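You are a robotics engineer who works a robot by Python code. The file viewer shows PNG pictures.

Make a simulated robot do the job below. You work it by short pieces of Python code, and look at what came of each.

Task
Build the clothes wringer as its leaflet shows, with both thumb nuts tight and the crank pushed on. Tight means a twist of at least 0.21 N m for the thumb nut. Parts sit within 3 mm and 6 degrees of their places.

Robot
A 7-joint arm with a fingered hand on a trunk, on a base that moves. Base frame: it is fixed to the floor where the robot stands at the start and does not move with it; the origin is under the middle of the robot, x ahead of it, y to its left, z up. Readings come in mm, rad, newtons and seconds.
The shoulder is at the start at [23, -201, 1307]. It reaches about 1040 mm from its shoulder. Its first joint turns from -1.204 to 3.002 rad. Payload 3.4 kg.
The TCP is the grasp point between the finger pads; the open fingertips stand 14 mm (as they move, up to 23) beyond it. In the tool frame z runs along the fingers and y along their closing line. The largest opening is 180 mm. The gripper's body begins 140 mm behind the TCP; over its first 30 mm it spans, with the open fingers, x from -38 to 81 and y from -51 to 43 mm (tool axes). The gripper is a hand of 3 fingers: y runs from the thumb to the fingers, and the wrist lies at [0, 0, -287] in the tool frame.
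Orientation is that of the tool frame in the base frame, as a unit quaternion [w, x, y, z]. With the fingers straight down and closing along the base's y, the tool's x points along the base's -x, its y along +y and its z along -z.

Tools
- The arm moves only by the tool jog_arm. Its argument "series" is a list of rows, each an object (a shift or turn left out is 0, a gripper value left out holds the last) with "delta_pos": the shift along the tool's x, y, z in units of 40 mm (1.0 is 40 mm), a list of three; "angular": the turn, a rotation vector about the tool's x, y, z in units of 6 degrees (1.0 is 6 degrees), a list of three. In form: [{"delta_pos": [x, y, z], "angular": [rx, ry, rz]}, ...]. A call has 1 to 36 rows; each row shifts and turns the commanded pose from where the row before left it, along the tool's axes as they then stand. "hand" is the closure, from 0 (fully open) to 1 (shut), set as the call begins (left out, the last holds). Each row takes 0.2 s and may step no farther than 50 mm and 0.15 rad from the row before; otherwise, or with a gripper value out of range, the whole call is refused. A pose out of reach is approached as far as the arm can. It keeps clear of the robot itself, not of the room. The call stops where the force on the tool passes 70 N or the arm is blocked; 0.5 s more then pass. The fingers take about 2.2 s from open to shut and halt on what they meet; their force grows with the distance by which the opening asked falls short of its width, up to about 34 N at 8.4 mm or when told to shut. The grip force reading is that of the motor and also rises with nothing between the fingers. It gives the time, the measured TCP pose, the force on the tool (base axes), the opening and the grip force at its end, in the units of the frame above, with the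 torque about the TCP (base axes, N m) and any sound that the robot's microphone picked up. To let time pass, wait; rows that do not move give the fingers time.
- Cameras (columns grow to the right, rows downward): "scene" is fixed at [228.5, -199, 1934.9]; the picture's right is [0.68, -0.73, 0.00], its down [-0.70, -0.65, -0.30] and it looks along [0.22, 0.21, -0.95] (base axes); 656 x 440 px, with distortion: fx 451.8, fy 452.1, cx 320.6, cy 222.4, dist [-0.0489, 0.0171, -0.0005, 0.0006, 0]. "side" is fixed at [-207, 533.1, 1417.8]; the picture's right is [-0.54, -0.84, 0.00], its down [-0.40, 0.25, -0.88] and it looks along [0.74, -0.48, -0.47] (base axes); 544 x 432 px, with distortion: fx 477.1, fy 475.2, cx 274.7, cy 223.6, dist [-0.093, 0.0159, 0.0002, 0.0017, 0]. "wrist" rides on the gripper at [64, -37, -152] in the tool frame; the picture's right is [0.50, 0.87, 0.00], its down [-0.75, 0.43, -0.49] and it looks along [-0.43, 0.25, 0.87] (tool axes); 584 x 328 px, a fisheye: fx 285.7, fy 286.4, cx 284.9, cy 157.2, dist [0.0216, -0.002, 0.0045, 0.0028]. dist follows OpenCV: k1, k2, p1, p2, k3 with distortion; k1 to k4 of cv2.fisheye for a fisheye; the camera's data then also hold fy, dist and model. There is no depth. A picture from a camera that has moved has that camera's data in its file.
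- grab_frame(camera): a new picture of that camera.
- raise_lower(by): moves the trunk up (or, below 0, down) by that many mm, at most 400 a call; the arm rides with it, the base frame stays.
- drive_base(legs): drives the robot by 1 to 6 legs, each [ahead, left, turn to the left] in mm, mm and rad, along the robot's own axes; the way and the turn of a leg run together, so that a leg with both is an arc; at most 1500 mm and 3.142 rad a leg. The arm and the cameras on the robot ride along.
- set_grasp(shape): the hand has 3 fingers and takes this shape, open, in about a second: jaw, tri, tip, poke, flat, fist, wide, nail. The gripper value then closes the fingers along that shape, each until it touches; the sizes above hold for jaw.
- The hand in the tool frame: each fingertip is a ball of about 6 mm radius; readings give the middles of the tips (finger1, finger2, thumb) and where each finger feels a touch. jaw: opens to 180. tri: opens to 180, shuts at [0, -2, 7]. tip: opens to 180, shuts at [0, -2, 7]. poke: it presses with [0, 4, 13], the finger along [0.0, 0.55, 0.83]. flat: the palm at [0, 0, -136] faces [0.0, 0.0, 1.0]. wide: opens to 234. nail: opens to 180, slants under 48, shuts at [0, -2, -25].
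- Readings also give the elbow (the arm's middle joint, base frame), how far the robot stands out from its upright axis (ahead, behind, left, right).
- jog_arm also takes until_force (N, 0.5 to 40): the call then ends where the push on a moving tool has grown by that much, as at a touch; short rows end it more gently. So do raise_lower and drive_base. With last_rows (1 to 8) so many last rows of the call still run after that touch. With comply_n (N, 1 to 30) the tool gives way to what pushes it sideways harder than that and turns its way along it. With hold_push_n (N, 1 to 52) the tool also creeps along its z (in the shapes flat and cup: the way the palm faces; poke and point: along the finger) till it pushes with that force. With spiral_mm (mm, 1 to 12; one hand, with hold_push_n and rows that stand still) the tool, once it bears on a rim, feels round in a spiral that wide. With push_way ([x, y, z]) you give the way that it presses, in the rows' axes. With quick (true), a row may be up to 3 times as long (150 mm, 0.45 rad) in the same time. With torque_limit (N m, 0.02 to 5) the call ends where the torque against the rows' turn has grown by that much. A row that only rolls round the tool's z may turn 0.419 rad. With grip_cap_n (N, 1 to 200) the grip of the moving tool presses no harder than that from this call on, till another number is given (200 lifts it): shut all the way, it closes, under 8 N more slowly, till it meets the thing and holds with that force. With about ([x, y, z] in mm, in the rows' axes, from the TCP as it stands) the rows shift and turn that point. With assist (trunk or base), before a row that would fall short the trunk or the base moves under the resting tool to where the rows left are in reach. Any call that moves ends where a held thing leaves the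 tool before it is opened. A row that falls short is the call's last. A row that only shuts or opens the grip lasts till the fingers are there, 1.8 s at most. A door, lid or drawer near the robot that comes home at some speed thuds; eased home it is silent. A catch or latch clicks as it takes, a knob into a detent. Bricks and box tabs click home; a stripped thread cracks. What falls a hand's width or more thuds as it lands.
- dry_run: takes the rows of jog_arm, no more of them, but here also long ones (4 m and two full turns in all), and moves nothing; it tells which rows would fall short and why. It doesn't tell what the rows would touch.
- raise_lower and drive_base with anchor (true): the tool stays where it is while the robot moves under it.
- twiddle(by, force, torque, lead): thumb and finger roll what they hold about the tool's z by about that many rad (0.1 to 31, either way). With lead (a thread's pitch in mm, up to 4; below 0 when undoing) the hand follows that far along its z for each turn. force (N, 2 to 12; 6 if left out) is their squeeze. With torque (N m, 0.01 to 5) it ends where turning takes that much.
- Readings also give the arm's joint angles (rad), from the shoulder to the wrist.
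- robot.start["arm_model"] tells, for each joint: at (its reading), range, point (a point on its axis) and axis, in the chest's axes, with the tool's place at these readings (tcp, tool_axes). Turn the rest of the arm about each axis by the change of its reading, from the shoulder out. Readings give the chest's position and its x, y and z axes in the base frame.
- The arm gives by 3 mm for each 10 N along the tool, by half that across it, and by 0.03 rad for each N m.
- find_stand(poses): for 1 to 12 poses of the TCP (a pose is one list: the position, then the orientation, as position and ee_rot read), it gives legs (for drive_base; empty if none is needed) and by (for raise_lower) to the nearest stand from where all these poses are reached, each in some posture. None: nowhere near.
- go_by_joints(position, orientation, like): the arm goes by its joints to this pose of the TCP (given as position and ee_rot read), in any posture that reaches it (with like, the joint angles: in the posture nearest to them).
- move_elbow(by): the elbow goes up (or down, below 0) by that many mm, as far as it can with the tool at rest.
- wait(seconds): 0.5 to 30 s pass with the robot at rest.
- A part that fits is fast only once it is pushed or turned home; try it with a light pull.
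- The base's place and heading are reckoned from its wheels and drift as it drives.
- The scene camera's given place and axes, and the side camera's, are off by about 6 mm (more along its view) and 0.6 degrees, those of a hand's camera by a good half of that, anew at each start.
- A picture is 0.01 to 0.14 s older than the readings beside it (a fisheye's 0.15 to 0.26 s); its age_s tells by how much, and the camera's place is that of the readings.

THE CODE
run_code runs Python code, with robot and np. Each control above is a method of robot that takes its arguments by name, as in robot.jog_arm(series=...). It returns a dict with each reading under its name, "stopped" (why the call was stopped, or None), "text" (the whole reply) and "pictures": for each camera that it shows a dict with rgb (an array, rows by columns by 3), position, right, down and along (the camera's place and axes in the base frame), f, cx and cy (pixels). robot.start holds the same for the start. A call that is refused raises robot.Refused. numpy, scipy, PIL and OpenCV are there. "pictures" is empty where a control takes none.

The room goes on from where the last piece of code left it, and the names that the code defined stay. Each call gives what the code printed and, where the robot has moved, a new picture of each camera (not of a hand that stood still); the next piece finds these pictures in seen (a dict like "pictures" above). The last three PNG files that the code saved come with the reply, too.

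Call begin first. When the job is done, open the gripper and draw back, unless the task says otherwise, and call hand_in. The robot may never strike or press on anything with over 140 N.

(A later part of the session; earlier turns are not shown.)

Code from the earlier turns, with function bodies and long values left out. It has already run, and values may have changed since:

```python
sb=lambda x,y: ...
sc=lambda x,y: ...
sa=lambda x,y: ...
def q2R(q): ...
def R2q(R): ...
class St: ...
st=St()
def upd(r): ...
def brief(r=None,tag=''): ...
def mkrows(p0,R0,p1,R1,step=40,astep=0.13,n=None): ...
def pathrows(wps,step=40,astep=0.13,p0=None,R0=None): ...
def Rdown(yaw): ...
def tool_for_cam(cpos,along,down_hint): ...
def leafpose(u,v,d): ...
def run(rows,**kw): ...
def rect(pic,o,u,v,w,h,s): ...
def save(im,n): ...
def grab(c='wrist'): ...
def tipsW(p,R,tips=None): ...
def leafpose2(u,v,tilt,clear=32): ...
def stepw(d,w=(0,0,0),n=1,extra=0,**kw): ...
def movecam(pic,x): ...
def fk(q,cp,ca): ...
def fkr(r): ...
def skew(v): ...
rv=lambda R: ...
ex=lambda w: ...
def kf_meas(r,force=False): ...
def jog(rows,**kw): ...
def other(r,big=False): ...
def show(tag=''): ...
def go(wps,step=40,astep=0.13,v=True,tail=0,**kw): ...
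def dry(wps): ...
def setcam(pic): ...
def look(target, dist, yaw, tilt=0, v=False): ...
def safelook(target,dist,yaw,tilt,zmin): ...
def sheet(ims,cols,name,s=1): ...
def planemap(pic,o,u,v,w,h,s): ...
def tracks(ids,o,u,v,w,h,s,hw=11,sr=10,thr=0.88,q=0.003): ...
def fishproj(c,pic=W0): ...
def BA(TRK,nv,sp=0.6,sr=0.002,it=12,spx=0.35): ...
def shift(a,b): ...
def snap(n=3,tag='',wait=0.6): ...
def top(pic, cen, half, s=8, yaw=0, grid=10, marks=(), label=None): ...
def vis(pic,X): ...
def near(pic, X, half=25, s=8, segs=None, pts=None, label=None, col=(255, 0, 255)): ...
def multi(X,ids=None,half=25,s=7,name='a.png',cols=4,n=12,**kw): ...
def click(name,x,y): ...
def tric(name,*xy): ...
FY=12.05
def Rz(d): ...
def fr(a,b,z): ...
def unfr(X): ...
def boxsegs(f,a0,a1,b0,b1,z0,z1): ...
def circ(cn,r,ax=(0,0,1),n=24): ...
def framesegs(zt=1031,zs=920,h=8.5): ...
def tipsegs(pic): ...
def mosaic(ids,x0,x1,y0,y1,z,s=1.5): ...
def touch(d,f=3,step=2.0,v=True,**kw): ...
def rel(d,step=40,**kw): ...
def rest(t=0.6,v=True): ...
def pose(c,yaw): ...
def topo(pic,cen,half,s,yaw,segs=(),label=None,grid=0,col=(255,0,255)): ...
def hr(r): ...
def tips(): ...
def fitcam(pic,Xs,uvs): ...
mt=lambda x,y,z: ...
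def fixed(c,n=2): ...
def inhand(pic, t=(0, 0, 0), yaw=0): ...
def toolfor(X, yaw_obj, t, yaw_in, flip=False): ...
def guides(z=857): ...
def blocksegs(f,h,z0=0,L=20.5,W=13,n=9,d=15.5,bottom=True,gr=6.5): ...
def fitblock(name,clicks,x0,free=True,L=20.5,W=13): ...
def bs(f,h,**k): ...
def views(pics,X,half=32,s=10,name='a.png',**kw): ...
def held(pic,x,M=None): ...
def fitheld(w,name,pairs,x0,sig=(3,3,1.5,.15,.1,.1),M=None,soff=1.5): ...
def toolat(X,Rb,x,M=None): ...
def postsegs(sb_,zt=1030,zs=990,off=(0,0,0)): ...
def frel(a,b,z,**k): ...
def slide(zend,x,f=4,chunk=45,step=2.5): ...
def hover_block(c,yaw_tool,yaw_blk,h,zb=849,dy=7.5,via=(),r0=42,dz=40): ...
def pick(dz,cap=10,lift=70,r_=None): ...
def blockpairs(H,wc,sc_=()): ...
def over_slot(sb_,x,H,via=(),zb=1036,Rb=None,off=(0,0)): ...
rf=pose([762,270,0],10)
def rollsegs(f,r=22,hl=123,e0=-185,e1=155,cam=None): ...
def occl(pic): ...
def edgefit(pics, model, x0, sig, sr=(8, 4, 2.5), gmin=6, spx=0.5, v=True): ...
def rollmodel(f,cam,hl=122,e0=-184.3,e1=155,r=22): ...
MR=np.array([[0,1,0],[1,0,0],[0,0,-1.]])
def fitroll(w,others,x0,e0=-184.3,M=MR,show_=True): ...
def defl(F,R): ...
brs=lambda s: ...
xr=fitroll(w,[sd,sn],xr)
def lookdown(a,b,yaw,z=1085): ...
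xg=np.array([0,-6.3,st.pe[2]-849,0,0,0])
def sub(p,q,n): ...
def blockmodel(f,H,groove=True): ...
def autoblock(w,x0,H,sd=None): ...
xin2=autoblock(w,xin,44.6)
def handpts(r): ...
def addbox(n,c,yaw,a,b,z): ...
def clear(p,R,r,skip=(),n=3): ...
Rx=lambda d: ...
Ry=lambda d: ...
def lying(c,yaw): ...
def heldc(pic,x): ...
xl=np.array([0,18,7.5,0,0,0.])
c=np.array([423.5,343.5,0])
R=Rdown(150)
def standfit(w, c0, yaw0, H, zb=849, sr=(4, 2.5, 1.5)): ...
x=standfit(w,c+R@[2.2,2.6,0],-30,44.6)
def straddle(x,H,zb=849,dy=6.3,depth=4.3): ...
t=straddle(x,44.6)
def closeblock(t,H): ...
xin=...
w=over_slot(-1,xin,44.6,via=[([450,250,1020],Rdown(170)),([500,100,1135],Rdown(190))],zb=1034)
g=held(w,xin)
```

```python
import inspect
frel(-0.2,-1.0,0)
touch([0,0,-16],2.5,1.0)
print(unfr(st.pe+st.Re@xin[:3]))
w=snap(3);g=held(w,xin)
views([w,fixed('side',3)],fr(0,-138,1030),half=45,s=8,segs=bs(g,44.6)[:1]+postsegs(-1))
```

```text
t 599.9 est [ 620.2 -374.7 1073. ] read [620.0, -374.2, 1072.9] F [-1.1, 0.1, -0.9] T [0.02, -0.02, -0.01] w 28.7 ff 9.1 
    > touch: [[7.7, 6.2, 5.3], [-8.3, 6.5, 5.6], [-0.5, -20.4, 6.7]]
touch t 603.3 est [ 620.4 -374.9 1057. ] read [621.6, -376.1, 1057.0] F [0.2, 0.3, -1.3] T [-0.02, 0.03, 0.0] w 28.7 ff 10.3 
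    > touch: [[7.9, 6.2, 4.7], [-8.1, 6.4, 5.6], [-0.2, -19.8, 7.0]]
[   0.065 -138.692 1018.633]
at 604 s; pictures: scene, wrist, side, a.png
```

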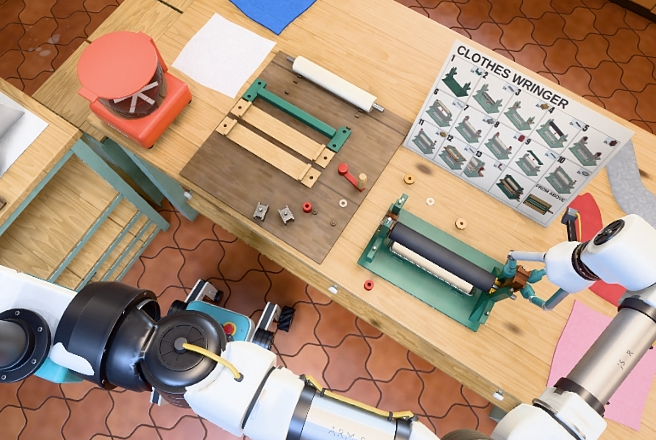

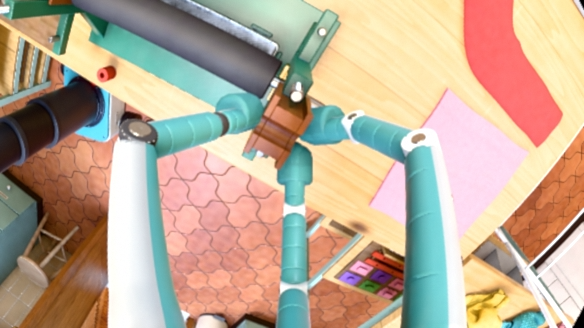

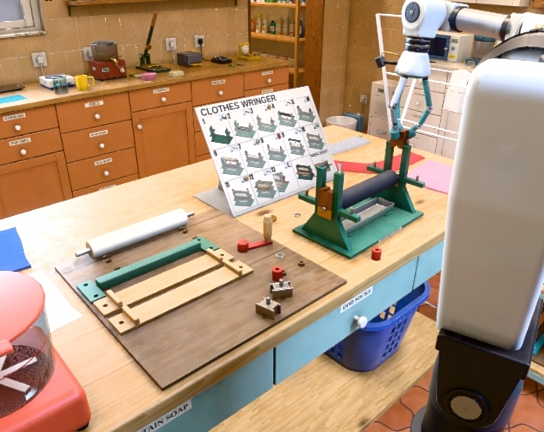

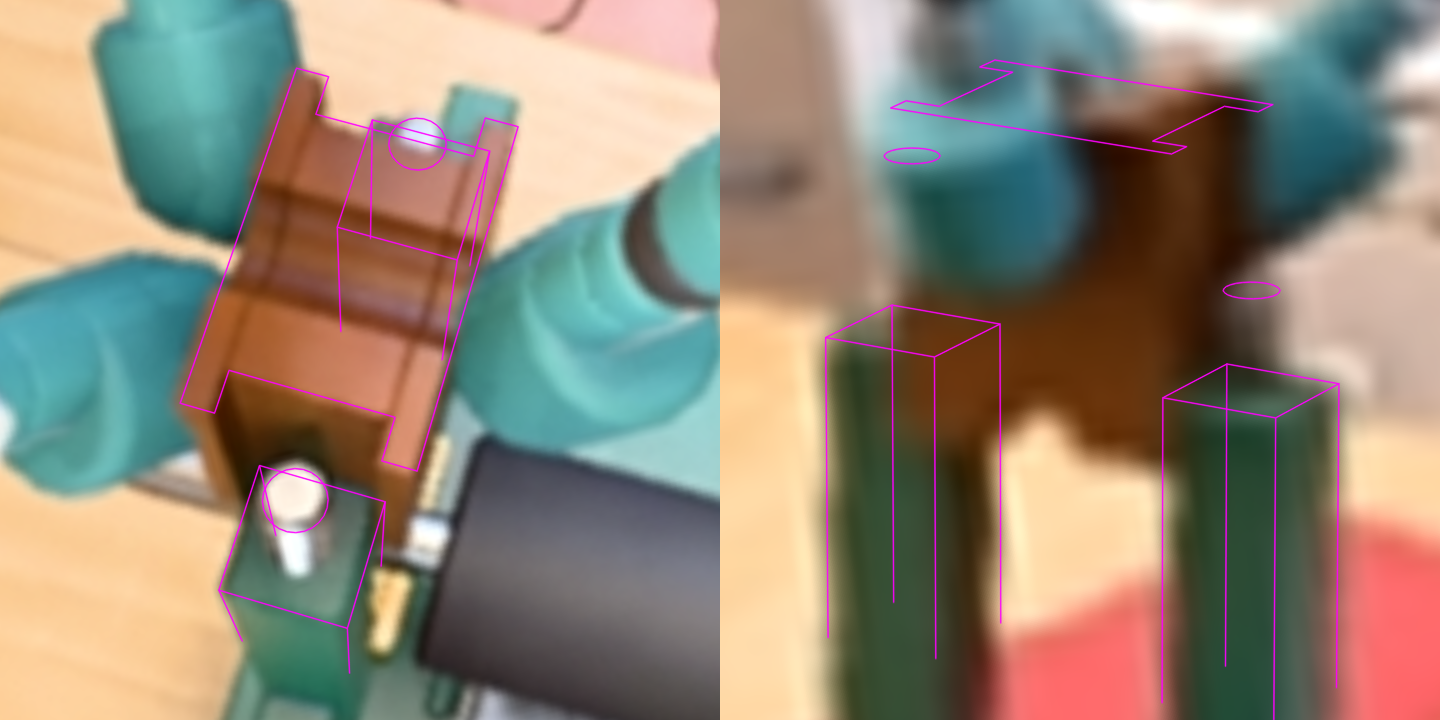

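```python
r=slide(966,xin,f=3.5)
if not r['stopped']: r=slide(933,xin,f=3.5,step=1.2)
w=snap(3);g=held(w,xin)
views([w,fixed('side',3)],fr(0,-138,965),half=45,s=8,segs=bs(g,44.6)[:1])
```

```text
t 607.9 est [ 620.6 -375.  1011.4] read [620.9, -375.7, 1010.2] F [-3.3, -0.2, 1.2] T [0.02, 0.03, 0.05] w 28.7 ff 9.7 
    > touch: [[7.2, 5.6, 4.7], [-7.9, 6.2, 5.5], [-0.1, -19.7, 6.7]]
   part at [   0.3 -138.8  973. ]
 t 608.9 est [ 620.7 -375.3 1004.5] read [620.6, -376.7, 1005.7] F [-3.0, 0.0, 0.7] T [0.0, 0.01, 0.04] w 28.7 ff 9.5 
    > touch: [[7.0, 6.4, 5.1], [-7.7, 5.8, 4.7], [0.0, -20.0, 7.6]]
   part at [   0.3 -139.1  966.2]
 t 615.2 est [ 621.3 -375.1  974.4] read [621.4, -374.7, 974.7] F [-3.4, 0.8, 2.3] T [0.04, 0.03, 0.08] w 29.1 ff 10.0 STOP:stopped in row 28: the force on the tool changed by as much as was asked; the commanded pose now lies on the row's line, as far along as the tool got
    > touch: [[6.2, 4.5, 5.3], [-8.5, 6.4, 5.6], [0.4, -19.9, 7.2]]
   part at [   0.9 -139.   936. ]
at 616 s; pictures: scene, wrist, side, a.png
```

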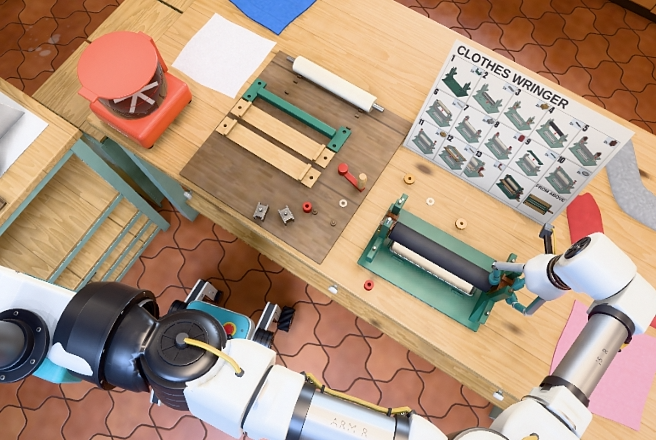

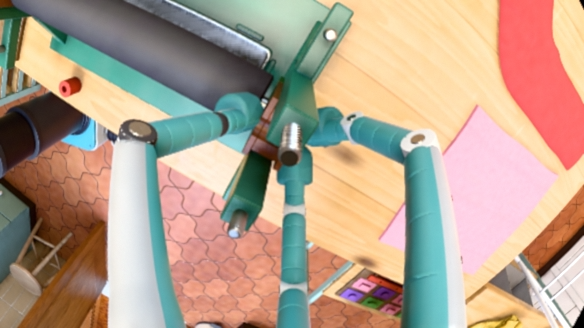

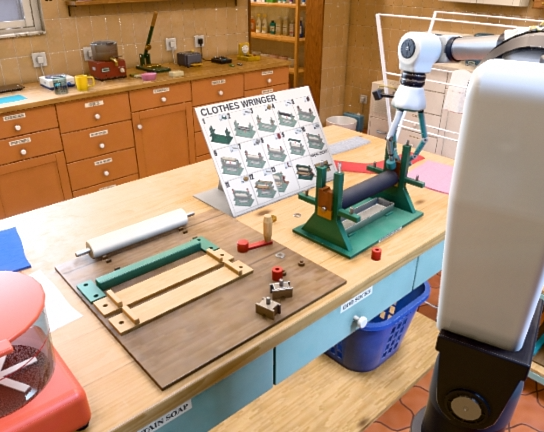

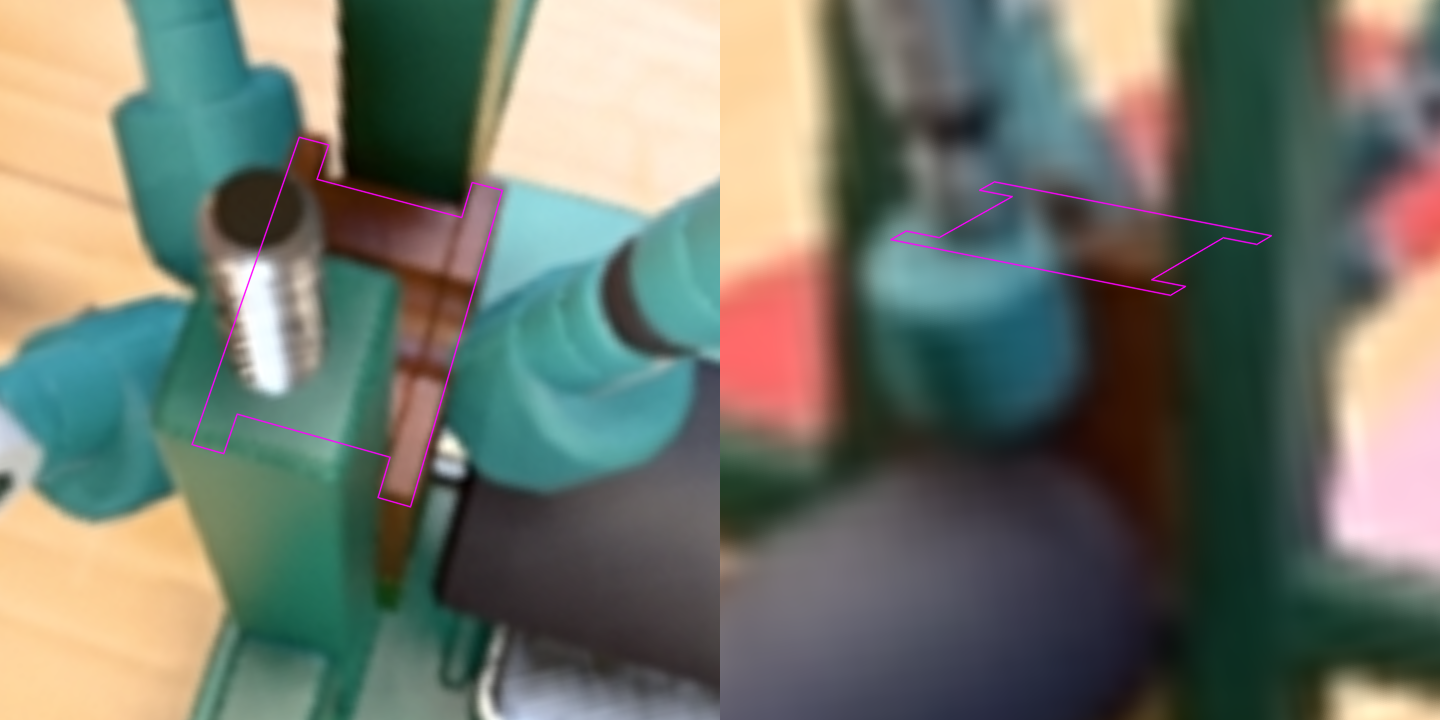

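```python
wstud=w
jog([{}],hand=hr(36));show()
rel([0,0,60],step=10,until_force=5)
rel([0,0,70],step=20)
w=snap(3)
views([w,fixed('side',3),fixed('scene',3)],fr(0,-138,965),half=45,s=6,segs=bs(lambda a,b,z:fr(a,b-138.8,z+937),44.6)[:1])
```

```text
t 617.6 est [ 621.4 -375.4  974. ] read [621.5, -376.0, 973.7] F [-0.9, -0.2, -0.5] T [0.01, 0.03, -0.02] w 60.5 ff 0.1 
 t 620.5 est [ 621.7 -375.1 1033.8] read [622.4, -374.5, 1033.4] F [-0.1, -0.1, -0.1] T [0.01, 0.0, -0.01] w 60.4 ff 0.1 
 t 622.1 est [ 622.4 -375.1 1103.7] read [624.1, -375.2, 1103.4] F [-0.2, 0.0, -0.2] T [-0.01, 0.0, -0.01] w 60.4 ff 0.0
at 623 s; pictures: scene, wrist, side, a.png
```

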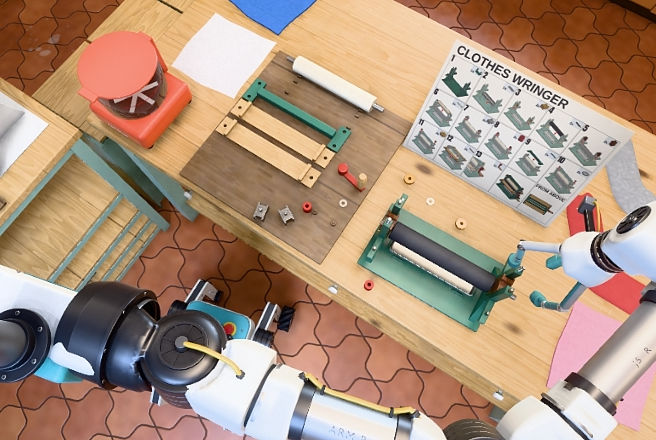

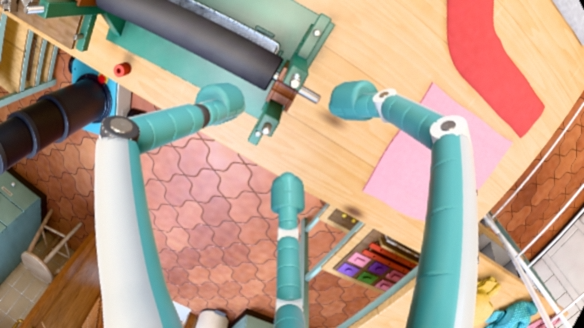

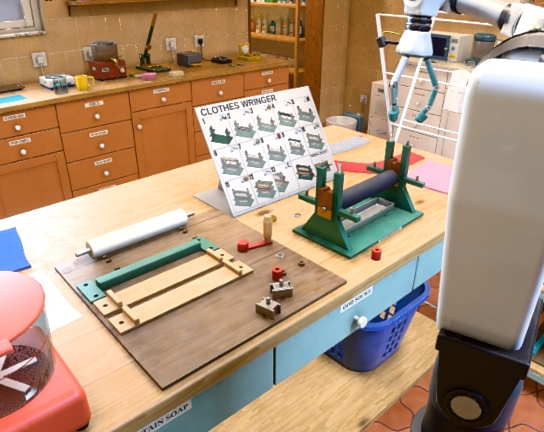

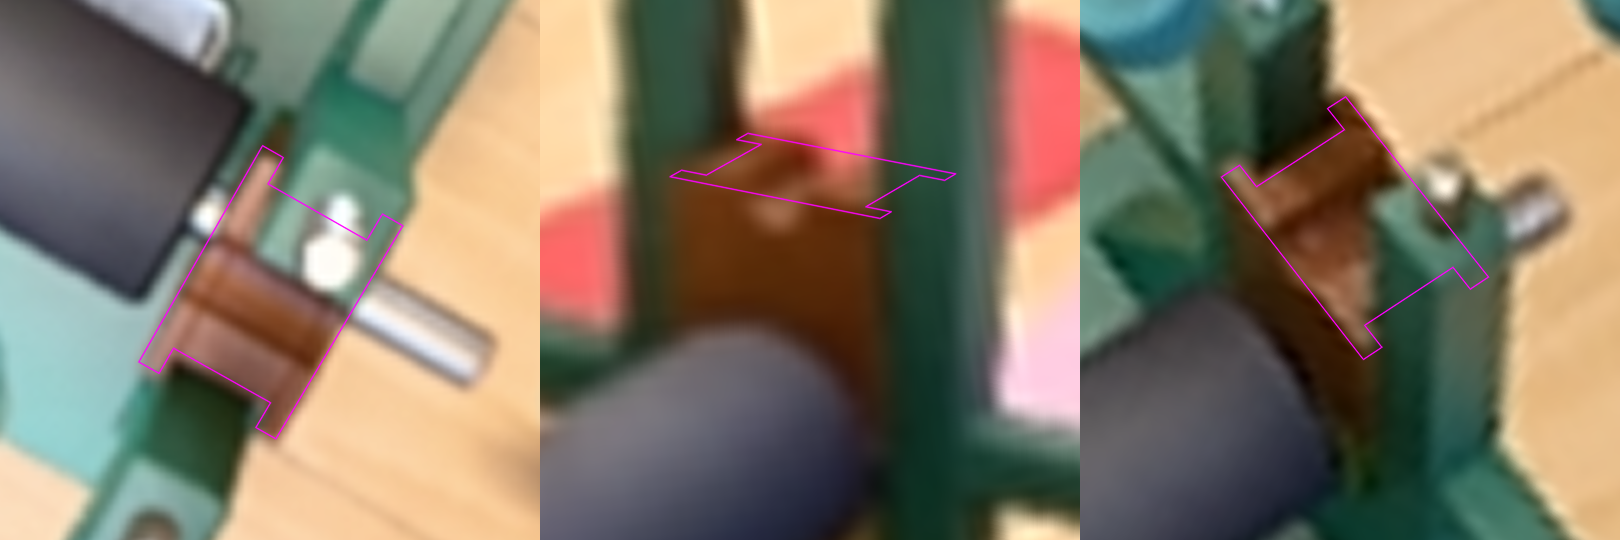

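```python
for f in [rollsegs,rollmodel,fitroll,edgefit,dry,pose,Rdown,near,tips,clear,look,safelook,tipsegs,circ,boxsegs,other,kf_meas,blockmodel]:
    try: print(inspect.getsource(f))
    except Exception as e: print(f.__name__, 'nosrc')
print(MR, rf(30.3,3.5,872))
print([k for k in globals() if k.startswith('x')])
```

```text
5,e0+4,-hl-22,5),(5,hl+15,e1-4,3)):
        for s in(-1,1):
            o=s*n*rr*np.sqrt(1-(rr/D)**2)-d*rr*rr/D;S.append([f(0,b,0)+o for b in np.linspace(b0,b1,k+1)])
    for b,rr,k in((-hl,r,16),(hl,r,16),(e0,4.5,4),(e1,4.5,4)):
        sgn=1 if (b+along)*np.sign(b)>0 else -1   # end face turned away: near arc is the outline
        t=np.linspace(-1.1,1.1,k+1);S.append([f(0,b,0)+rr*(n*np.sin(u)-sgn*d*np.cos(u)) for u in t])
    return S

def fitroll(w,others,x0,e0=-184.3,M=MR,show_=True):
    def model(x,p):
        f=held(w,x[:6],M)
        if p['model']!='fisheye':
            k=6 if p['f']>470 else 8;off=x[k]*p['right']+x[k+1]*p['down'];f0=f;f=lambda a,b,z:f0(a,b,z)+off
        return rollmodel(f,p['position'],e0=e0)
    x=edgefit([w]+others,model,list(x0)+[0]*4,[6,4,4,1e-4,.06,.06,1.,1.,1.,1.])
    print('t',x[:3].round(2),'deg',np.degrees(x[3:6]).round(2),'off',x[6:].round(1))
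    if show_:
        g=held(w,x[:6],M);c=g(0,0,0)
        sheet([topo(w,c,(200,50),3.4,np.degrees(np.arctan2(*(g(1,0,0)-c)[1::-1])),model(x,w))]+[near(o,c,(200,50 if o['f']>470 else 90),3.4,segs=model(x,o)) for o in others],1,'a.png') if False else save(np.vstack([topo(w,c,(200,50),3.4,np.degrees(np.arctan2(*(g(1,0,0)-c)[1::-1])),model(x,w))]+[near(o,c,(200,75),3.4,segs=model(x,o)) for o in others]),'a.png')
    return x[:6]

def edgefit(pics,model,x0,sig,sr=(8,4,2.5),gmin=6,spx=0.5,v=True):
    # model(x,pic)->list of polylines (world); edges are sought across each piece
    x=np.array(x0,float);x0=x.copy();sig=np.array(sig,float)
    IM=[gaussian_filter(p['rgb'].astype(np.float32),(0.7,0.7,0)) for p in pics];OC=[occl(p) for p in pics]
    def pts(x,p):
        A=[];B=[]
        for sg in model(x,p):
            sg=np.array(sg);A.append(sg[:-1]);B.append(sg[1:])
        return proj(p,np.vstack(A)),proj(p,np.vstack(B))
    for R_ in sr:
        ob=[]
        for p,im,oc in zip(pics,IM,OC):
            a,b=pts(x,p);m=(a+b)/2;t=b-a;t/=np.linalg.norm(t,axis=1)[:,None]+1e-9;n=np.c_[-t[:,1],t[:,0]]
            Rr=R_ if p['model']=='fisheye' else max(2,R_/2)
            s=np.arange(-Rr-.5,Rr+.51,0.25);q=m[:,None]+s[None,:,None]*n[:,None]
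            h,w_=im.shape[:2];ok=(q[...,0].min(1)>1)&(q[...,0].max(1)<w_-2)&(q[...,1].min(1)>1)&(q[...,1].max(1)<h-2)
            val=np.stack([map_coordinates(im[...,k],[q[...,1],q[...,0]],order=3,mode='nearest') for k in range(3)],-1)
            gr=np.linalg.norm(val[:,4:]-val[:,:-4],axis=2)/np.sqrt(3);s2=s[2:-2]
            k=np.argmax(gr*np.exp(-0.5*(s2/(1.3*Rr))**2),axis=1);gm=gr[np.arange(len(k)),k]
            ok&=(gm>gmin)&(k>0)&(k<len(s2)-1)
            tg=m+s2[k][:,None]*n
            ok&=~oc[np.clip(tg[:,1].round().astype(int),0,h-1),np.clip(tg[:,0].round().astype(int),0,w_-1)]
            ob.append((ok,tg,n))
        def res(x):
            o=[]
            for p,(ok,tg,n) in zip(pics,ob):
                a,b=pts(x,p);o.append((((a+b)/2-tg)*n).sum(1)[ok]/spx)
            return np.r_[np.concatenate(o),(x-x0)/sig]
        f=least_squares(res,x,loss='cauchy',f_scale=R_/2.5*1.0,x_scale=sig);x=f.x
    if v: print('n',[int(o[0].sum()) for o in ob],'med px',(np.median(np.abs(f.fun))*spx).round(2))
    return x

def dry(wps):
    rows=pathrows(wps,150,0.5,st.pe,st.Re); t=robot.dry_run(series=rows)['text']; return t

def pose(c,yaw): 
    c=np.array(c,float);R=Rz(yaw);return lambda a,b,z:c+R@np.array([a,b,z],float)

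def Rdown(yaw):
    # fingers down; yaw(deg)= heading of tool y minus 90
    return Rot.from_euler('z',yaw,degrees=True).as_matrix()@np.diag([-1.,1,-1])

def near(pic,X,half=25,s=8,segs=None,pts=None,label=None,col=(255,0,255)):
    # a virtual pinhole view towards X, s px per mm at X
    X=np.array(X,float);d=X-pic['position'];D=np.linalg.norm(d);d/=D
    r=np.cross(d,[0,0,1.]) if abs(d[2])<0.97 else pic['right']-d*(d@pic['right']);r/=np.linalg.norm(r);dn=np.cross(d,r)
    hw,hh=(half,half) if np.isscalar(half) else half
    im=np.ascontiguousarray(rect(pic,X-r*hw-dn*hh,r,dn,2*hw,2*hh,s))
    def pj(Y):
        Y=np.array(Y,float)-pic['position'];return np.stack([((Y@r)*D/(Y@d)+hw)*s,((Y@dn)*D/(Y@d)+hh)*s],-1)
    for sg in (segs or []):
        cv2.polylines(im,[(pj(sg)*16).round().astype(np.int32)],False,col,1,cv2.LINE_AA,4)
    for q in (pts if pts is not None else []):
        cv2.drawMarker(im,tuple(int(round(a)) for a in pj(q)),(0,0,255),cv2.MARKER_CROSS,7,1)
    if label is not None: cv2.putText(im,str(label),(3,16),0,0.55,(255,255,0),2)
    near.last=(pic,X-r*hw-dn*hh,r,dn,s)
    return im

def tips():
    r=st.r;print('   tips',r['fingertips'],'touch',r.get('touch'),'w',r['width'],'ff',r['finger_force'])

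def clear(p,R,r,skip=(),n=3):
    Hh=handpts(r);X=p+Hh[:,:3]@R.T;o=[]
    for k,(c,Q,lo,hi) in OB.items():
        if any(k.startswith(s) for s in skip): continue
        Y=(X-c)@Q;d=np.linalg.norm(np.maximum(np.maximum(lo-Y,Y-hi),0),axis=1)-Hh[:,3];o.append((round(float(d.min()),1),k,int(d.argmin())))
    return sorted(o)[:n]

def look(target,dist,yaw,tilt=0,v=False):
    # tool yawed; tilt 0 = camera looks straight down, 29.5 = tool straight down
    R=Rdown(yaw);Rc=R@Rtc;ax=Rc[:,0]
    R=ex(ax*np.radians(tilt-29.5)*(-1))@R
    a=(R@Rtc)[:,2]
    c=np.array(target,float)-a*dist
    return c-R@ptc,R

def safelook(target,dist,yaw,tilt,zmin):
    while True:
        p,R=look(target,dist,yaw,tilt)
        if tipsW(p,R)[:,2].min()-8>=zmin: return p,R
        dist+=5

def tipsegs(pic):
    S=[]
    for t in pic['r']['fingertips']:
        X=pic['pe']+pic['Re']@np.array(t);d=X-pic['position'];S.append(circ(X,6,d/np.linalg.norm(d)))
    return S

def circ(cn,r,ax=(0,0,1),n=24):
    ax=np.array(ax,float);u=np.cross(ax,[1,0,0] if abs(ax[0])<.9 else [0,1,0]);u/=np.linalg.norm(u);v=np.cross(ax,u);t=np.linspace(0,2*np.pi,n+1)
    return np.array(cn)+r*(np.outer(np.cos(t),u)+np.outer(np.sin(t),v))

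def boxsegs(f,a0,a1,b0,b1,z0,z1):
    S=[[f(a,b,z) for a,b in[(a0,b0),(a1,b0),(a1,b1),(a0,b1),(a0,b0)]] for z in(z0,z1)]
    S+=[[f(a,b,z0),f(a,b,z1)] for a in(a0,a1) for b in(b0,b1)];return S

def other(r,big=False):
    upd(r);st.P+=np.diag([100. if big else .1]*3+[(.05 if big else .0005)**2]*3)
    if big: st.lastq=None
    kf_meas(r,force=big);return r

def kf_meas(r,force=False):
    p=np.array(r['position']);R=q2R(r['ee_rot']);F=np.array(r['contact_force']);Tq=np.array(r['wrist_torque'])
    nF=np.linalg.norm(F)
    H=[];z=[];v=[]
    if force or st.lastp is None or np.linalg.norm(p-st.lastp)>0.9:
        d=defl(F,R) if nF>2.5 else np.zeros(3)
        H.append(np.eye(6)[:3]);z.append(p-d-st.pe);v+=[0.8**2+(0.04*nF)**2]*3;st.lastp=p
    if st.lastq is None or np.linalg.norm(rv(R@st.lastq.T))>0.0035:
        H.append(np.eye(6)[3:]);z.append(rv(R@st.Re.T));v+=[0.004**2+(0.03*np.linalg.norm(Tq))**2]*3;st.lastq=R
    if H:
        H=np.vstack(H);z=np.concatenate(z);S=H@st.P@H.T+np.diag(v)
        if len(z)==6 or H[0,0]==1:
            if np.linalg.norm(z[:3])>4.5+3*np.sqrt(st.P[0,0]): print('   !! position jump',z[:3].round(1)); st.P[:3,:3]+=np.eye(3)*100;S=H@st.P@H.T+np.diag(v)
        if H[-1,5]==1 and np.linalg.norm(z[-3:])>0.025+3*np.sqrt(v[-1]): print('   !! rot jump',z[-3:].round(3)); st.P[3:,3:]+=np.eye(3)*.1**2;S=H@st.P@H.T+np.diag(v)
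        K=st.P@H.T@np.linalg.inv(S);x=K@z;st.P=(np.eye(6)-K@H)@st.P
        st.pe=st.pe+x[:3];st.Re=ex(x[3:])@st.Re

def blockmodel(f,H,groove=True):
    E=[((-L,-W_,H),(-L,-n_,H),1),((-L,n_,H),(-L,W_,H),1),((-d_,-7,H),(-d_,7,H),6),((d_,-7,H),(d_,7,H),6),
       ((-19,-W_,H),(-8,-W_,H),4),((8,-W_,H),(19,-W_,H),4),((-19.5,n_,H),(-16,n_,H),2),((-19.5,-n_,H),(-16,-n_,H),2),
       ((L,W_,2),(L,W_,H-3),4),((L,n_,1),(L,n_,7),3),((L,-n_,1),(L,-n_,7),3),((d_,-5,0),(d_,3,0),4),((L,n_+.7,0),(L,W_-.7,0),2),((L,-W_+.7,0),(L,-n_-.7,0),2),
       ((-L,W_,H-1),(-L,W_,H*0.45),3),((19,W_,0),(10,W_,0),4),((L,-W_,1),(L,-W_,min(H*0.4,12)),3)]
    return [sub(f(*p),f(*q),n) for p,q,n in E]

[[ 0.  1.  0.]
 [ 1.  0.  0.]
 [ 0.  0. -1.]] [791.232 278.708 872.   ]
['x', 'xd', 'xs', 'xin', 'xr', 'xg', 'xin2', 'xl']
at 623 s; pictures: none, as the robot has not moved
```

```python
print(xr,xg,xin2,xl)
cw=rf(30.3,3.5,872)
R=Rdown(280);print(R.round(2))
pg=cw+8.5*R[:,1]+[0,0,3.5];print(pg)
wps=[(fr(0,-60,1150),Rdown(240)),(np.array([660,60,1130.]),R),(pg+[0,0,130],R),(pg,R)]
print(dry(wps))
print(st.r['text'])
```

```text
[ 2.792 -9.685  1.339  0.    -0.031 -0.004] [ 0.    -6.3   40.101  0.     0.     0.   ] [ 0.815 -6.126 39.663 -0.028 -0.01  -0.035] [ 0.  18.   7.5  0.   0.   0. ]
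[[-0.17  0.98  0.  ]
 [ 0.98  0.17  0.  ]
 [ 0.    0.   -1.  ]]
[799.603 280.184 875.5  ]
would fall short: row 7, 8 (row 7: joint 4 at its end (1 is at the shoulder); short by 24.0 mm and 0.0 rad; the last pose is in reach with the trunk moved by -100.0 mm; with assist the robot looks for a place from which the rows are in reach)
fingertips at the last pose, as now bent (base frame): [[813.0, 315.0, 871.0], [824.0, 253.0, 871.0], [764.0, 275.0, 871.0]]
clock: 622.7
position: [624.0, -375.2, 1103.4]
ee_rot: [-0.039, 0.994, 0.103, 0.003]
contact_force: [1.2, -0.6, -0.6]
mean force: [-0.15, 0.04, 0.2]
wrist_torque: [0.02, -0.02, 0.0]
width: 60.4
finger_force: 0.1
shape: jaw
fingertips: [[30.5, 18.4, 6.4], [-30.8, 18.4, 6.9], [0.2, -37.1, 6.9]]
joint angles: [1.269, 1.688, -1.061, 1.199, -1.532, 1.768, -1.803]
elbow: [271.5, -410.4, 1324.1]
trunk travel left (down, up): [-409.0, 133.0]
robot x, y, heading: [6.9, 116.4, 0.443]
stands out: [436.0, 287.0, 269.0, 835.0]
chest position: [17.2, 107.6, 1302.8]
chest axes: [[0.903, 0.4295, -0.0134], [-0.4295, 0.9031, 0.0073], [0.0152, -0.0008, 0.9999]]
at 623 s; pictures: scene, wrist, side
```

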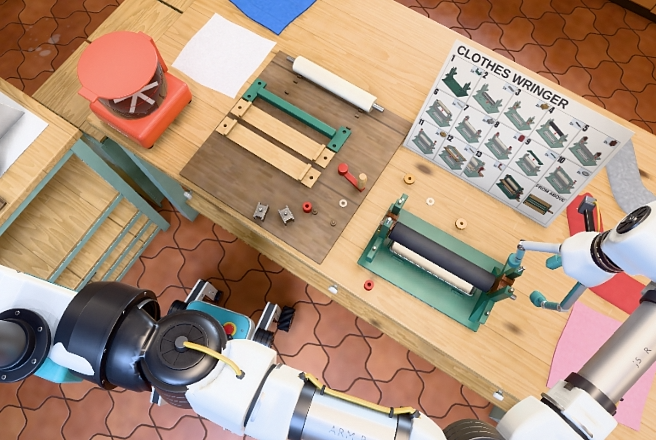

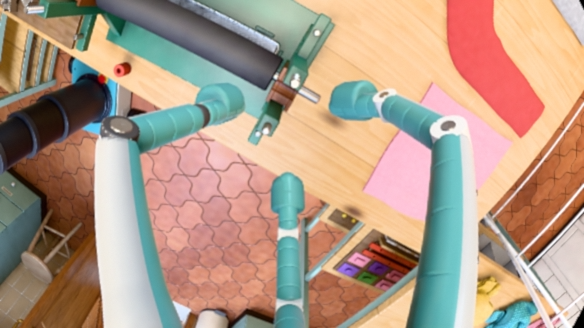

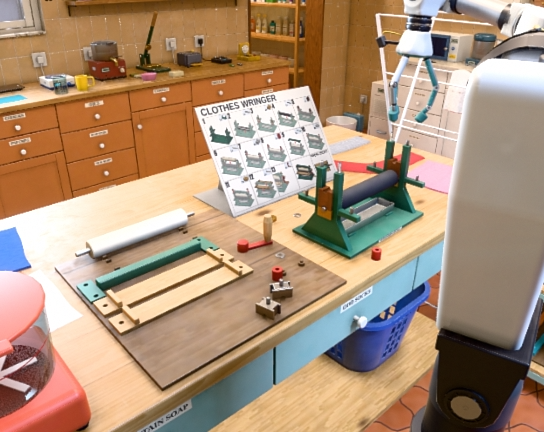

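```python
axr=Rz(10)@np.array([0,1.,0])
for lean in (8,10,12,14):
    Rl=ex(-axr*np.radians(lean))@Rdown(280)
    pg=cw+8.5*Rl[:,1]-3.5*Rl[:,2]
    wps=[(fr(0,-60,1150),Rdown(240)),(np.array([660,60,1130.]),Rdown(280)),(pg+[-10,0,130],Rl),(pg+[0,0,40],Rl),(pg,Rl)]
    print(lean,Rl[:,2].round(2),pg.round(1),np.linalg.norm(pg-287*Rl[:,2]-[110,-65,1307]),dry(wps))
```

```text
8 [ 0.14  0.02 -0.99] [799.  280.1 876.6] 746.873962999459 every row is in reach
fingertips at the last pose, as now bent (base frame): [[813.0, 315.0, 875.0], [824.0, 254.0, 875.0], [765.0, 275.0, 867.0]]
10 [ 0.17  0.03 -0.98] [798.9 280.1 876.9] 737.7294246475245 every row is in reach
fingertips at the last pose, as now bent (base frame): [[813.0, 315.0, 876.0], [824.0, 254.0, 876.0], [765.0, 275.0, 866.0]]
12 [ 0.2   0.04 -0.98] [798.7 280.  877.2] 728.7306739568729 every row is in reach
fingertips at the last pose, as now bent (base frame): [[813.0, 315.0, 877.0], [824.0, 254.0, 876.0], [765.0, 275.0, 865.0]]
14 [ 0.24  0.04 -0.97] [798.5 280.  877.5] 719.8943448872869 every row is in reach
fingertips at the last pose, as now bent (base frame): [[813.0, 315.0, 877.0], [823.0, 254.0, 877.0], [766.0, 275.0, 864.0]]
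at 623 s; pictures: scene, wrist, side
```

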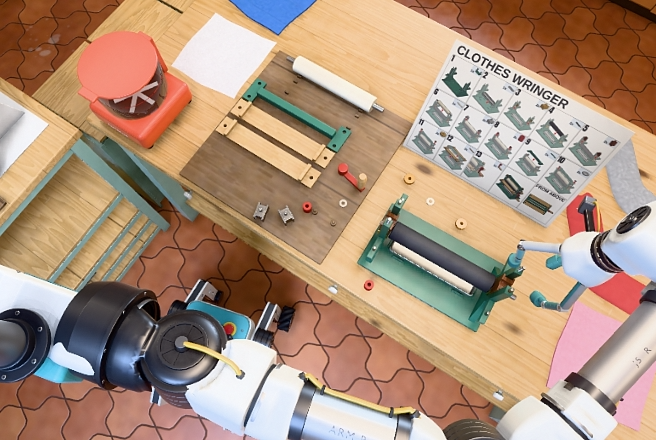

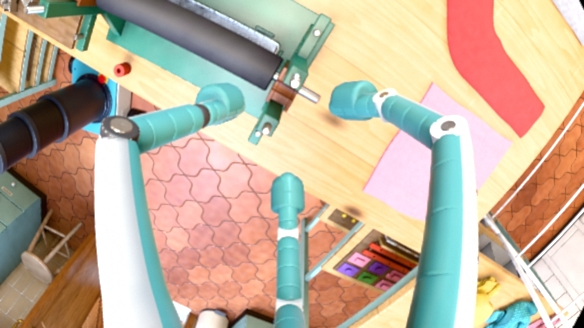

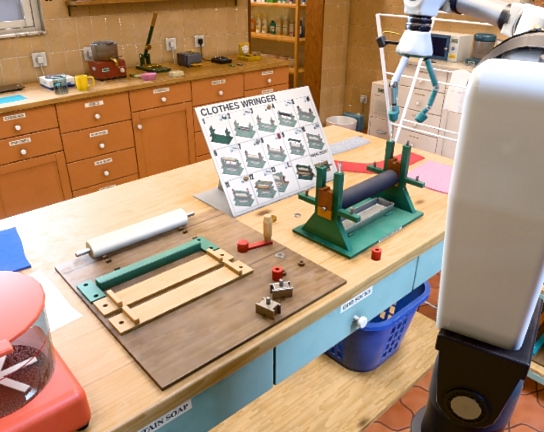

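```python
Rl=ex(-axr*np.radians(12))@Rdown(280)
pg=cw+8.5*Rl[:,1]-3.5*Rl[:,2]
go([(st.pe+[0,0,40],None),(fr(0,-60,1150),Rdown(240)),(np.array([660,60,1140.]),Rdown(280)),(pg+[-20,0,150],Rl),(pg-50*Rl[:,2],Rl)],hand=hr(42))
w=snap(3)
def fitroll_w(pics,c0,yaw0,z=872,e0=-155):
    def fm(x): 
        Rb=Rz(x[3]);return lambda a,b,z_:np.array(x[:3])+Rb@np.array([a,b,z_],float)
    x=edgefit(pics,lambda x,p:rollmodel(fm(x),p['position'],e0=e0),[c0[0],c0[1],z,yaw0],[4,4,0.7,2])
    print(x.round(2));f=fm(x)
    save(np.vstack([topo(p,x[:3],(200,60),3.6,x[3],rollmodel(f,p['position'],e0=e0)) for p in pics]),'a.png');return x
xw=fitroll_w([w],cw,10)
```

```text
t 628.6 est [789.6 279.2 930.1] read [789.7, 279.4, 930.6] F [0.0, -0.2, 0.1] T [0.02, 0.03, -0.04] w 72.2 ff 0.1 
n [99] med px 0.04
[790.8  279.18 874.12  10.14]
at 629 s; pictures: scene, wrist, side, a.png
```

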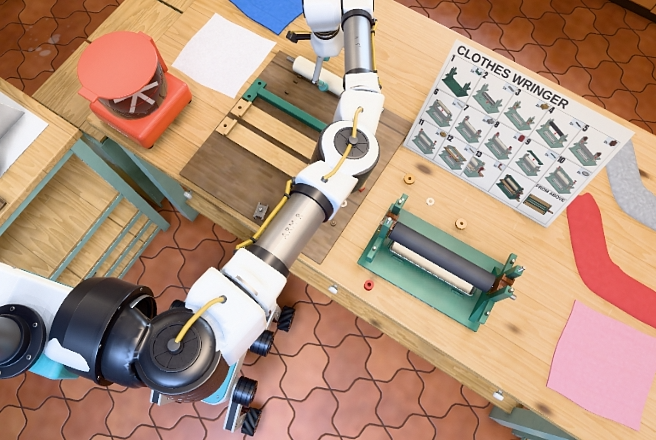

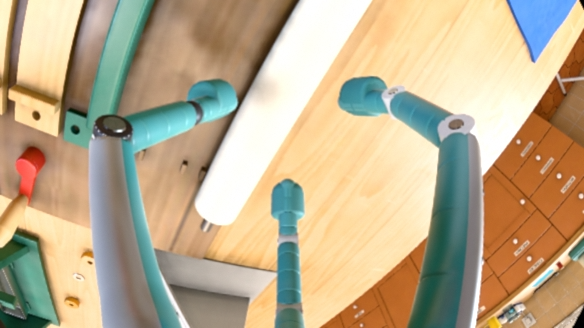

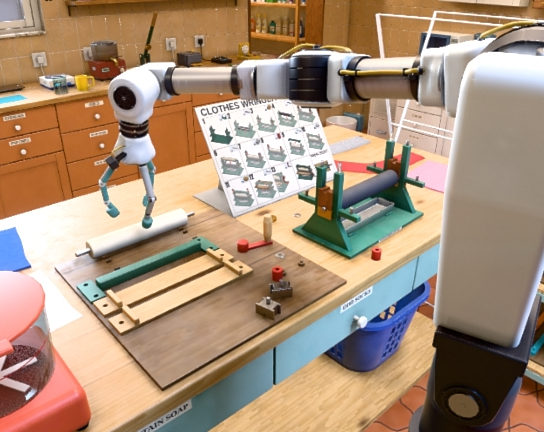

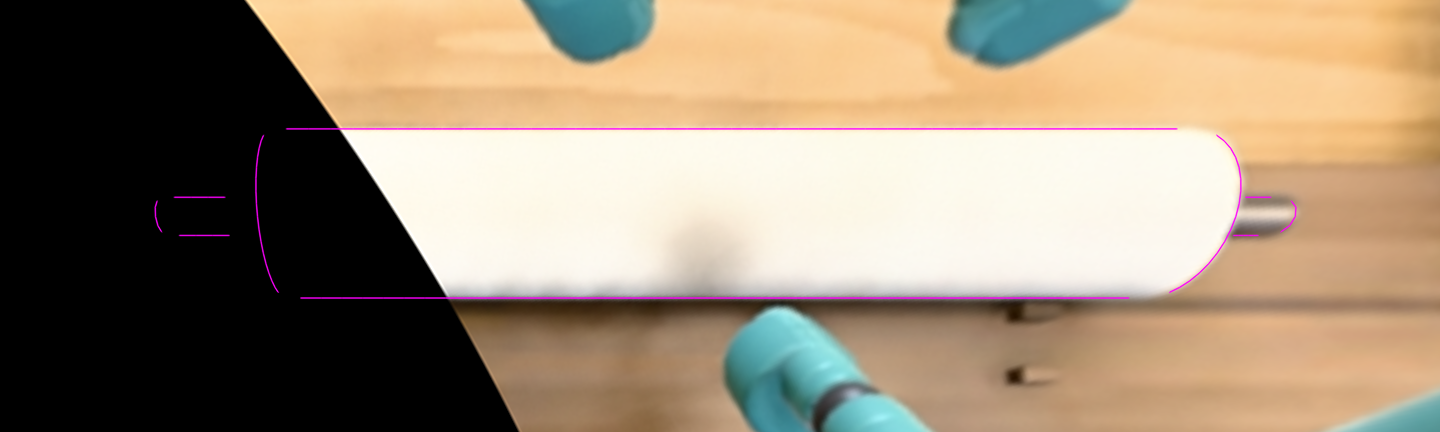

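```python
cw=np.array([791.0,279.2,872.3])
pg=cw+8.5*Rl[:,1]-3.5*Rl[:,2]
r=go([(pg,Rl)],step=6,until_force=4)
if not r['stopped']:
    jog([{}],hand=hr(27.5),grip_cap_n=15);rest(v=False);show();tips()
    rel([0,0,10],step=3);tips()
    w=snap(3)
    xw=fitroll(w,[fixed('side',3)],[0,-9,2,0,0,0],e0=-155)
```

```text
t 632.7 est [799.  280.8 877.4] read [800.0, 281.4, 877.2] F [0.4, 0.2, 0.1] T [0.02, 0.01, 0.0] w 72.2 ff 0.0 
 t 635.7 est [799.3 280.8 877.1] read [800.3, 280.7, 876.1] F [1.1, 0.8, -1.5] T [0.01, -0.1, -0.01] w 51.9 ff 15.1 
    > touch: [[21.6, 10.5, 6.0], [-21.5, 10.1, 6.5], [0.2, -33.3, 6.2]]
   tips [[22.2, 13.8, 6.3], [-21.9, 14.0, 6.0], [-0.5, -36.5, 6.9]] touch [[21.6, 10.5, 6.0], [-21.5, 10.1, 6.5], [0.2, -33.3, 6.2]] w 51.9 ff 15.1
 t 637.1 est [799.4 280.8 887.3] read [799.6, 280.7, 887.2] F [0.4, 0.3, -6.1] T [0.07, -0.07, 0.01] w 51.9 ff 14.9 
    > touch: [[22.2, 8.5, 6.1], [-22.3, 8.9, 6.0], [-0.2, -34.0, 6.4]]
   tips [[22.2, 13.8, 6.3], [-21.4, 13.4, 5.7], [0.5, -36.7, 7.5]] touch [[22.2, 8.5, 6.1], [-22.3, 8.9, 6.0], [-0.2, -34.0, 6.4]] w 51.9 ff 14.9
n [77, 107] med px 0.22
t [  1.35 -12.48   0.54] deg [ 0.   -0.21 -0.2 ] off [-1.5 -3.3  0.   0. ]
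at 638 s; pictures: scene, wrist, side, a.png
```

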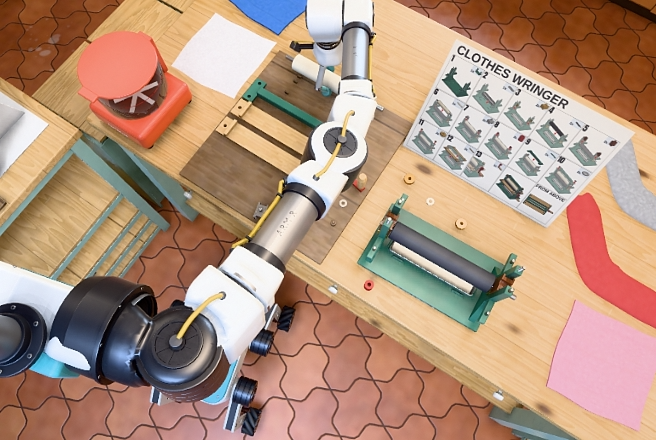

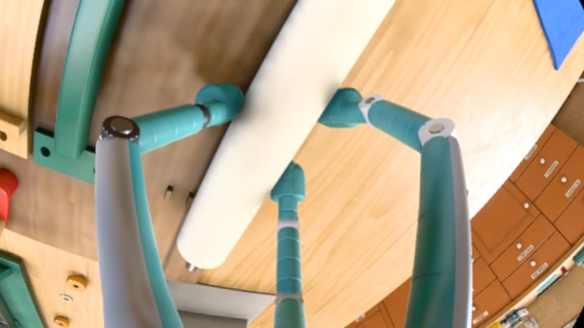

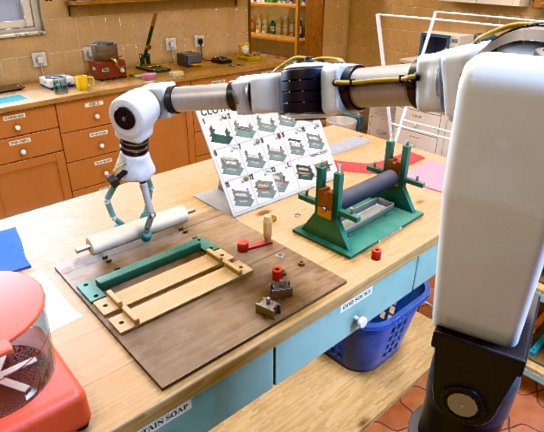

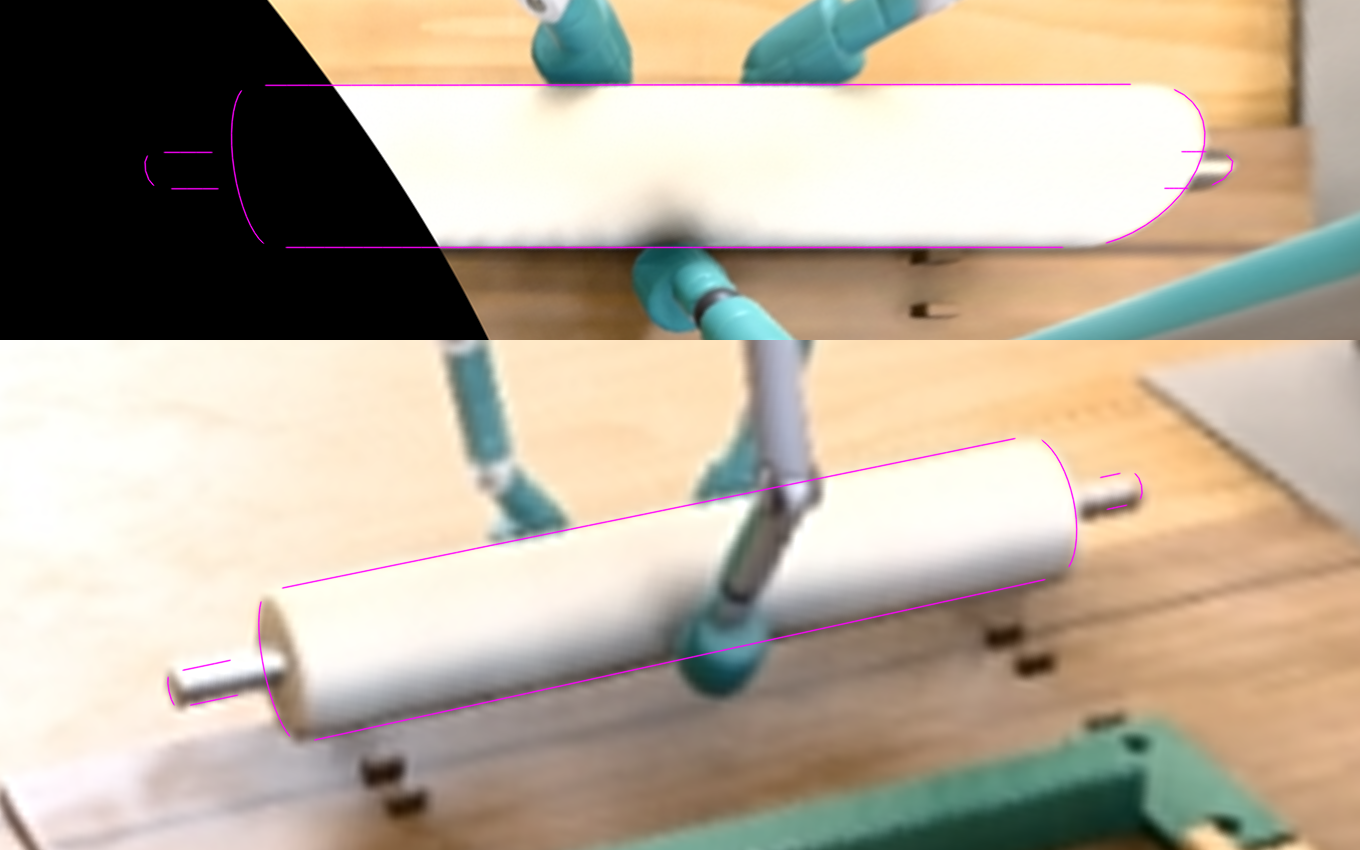

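```python
rel([-6,-2,50],step=12)
p,R=toolat(fr(0,-0.6,1100),Rz(FY),xw,MR)
wps=[(st.pe+[-70,-20,120],None),(np.array([660,170,1110.]),Rdown(281)),(p+[0,0,10],R),(p,R)]
print(dry(wps+[(p-[0,0,120],R)]).split('\n')[0])
go(wps,step=25,astep=0.06);tips()
w=snap(3)
xw=fitroll(w,[fixed('side',3),fixed('scene',3)],xw,e0=-155)
```

```text
t 639.8 est [793.1 278.8 937.2] read [792.2, 279.1, 936.1] F [0.5, -0.1, -6.4] T [0.02, -0.05, 0.01] w 51.9 ff 14.9 
    > touch: [[21.8, 8.9, 5.4], [-22.3, 9.0, 6.4], [-0.1, -33.1, 6.2]]
every row is in reach
 t 647.0 est [ 602.3 -231.5 1100.9] read [602.1, -231.8, 1099.9] F [0.3, -0.7, -6.7] T [0.01, -0.07, -0.01] w 50.2 ff 15.2 
    > touch: [[16.8, 8.8, 4.7], [-17.3, 8.7, 5.1], [0.1, -33.8, 5.1]]
   tips [[17.3, 11.8, 4.8], [-17.2, 12.8, 4.8], [0.5, -36.7, 7.5]] touch [[16.8, 8.8, 4.7], [-17.3, 8.7, 5.1], [0.1, -33.8, 5.1]] w 50.2 ff 15.2
n [70, 93, 108] med px 0.22
t [  0.65 -12.67   0.8 ] deg [ 0.   -0.91 -1.57] off [ 0.8 -0.1  0.1  0.4]
at 648 s; pictures: scene, wrist, side, a.png
```

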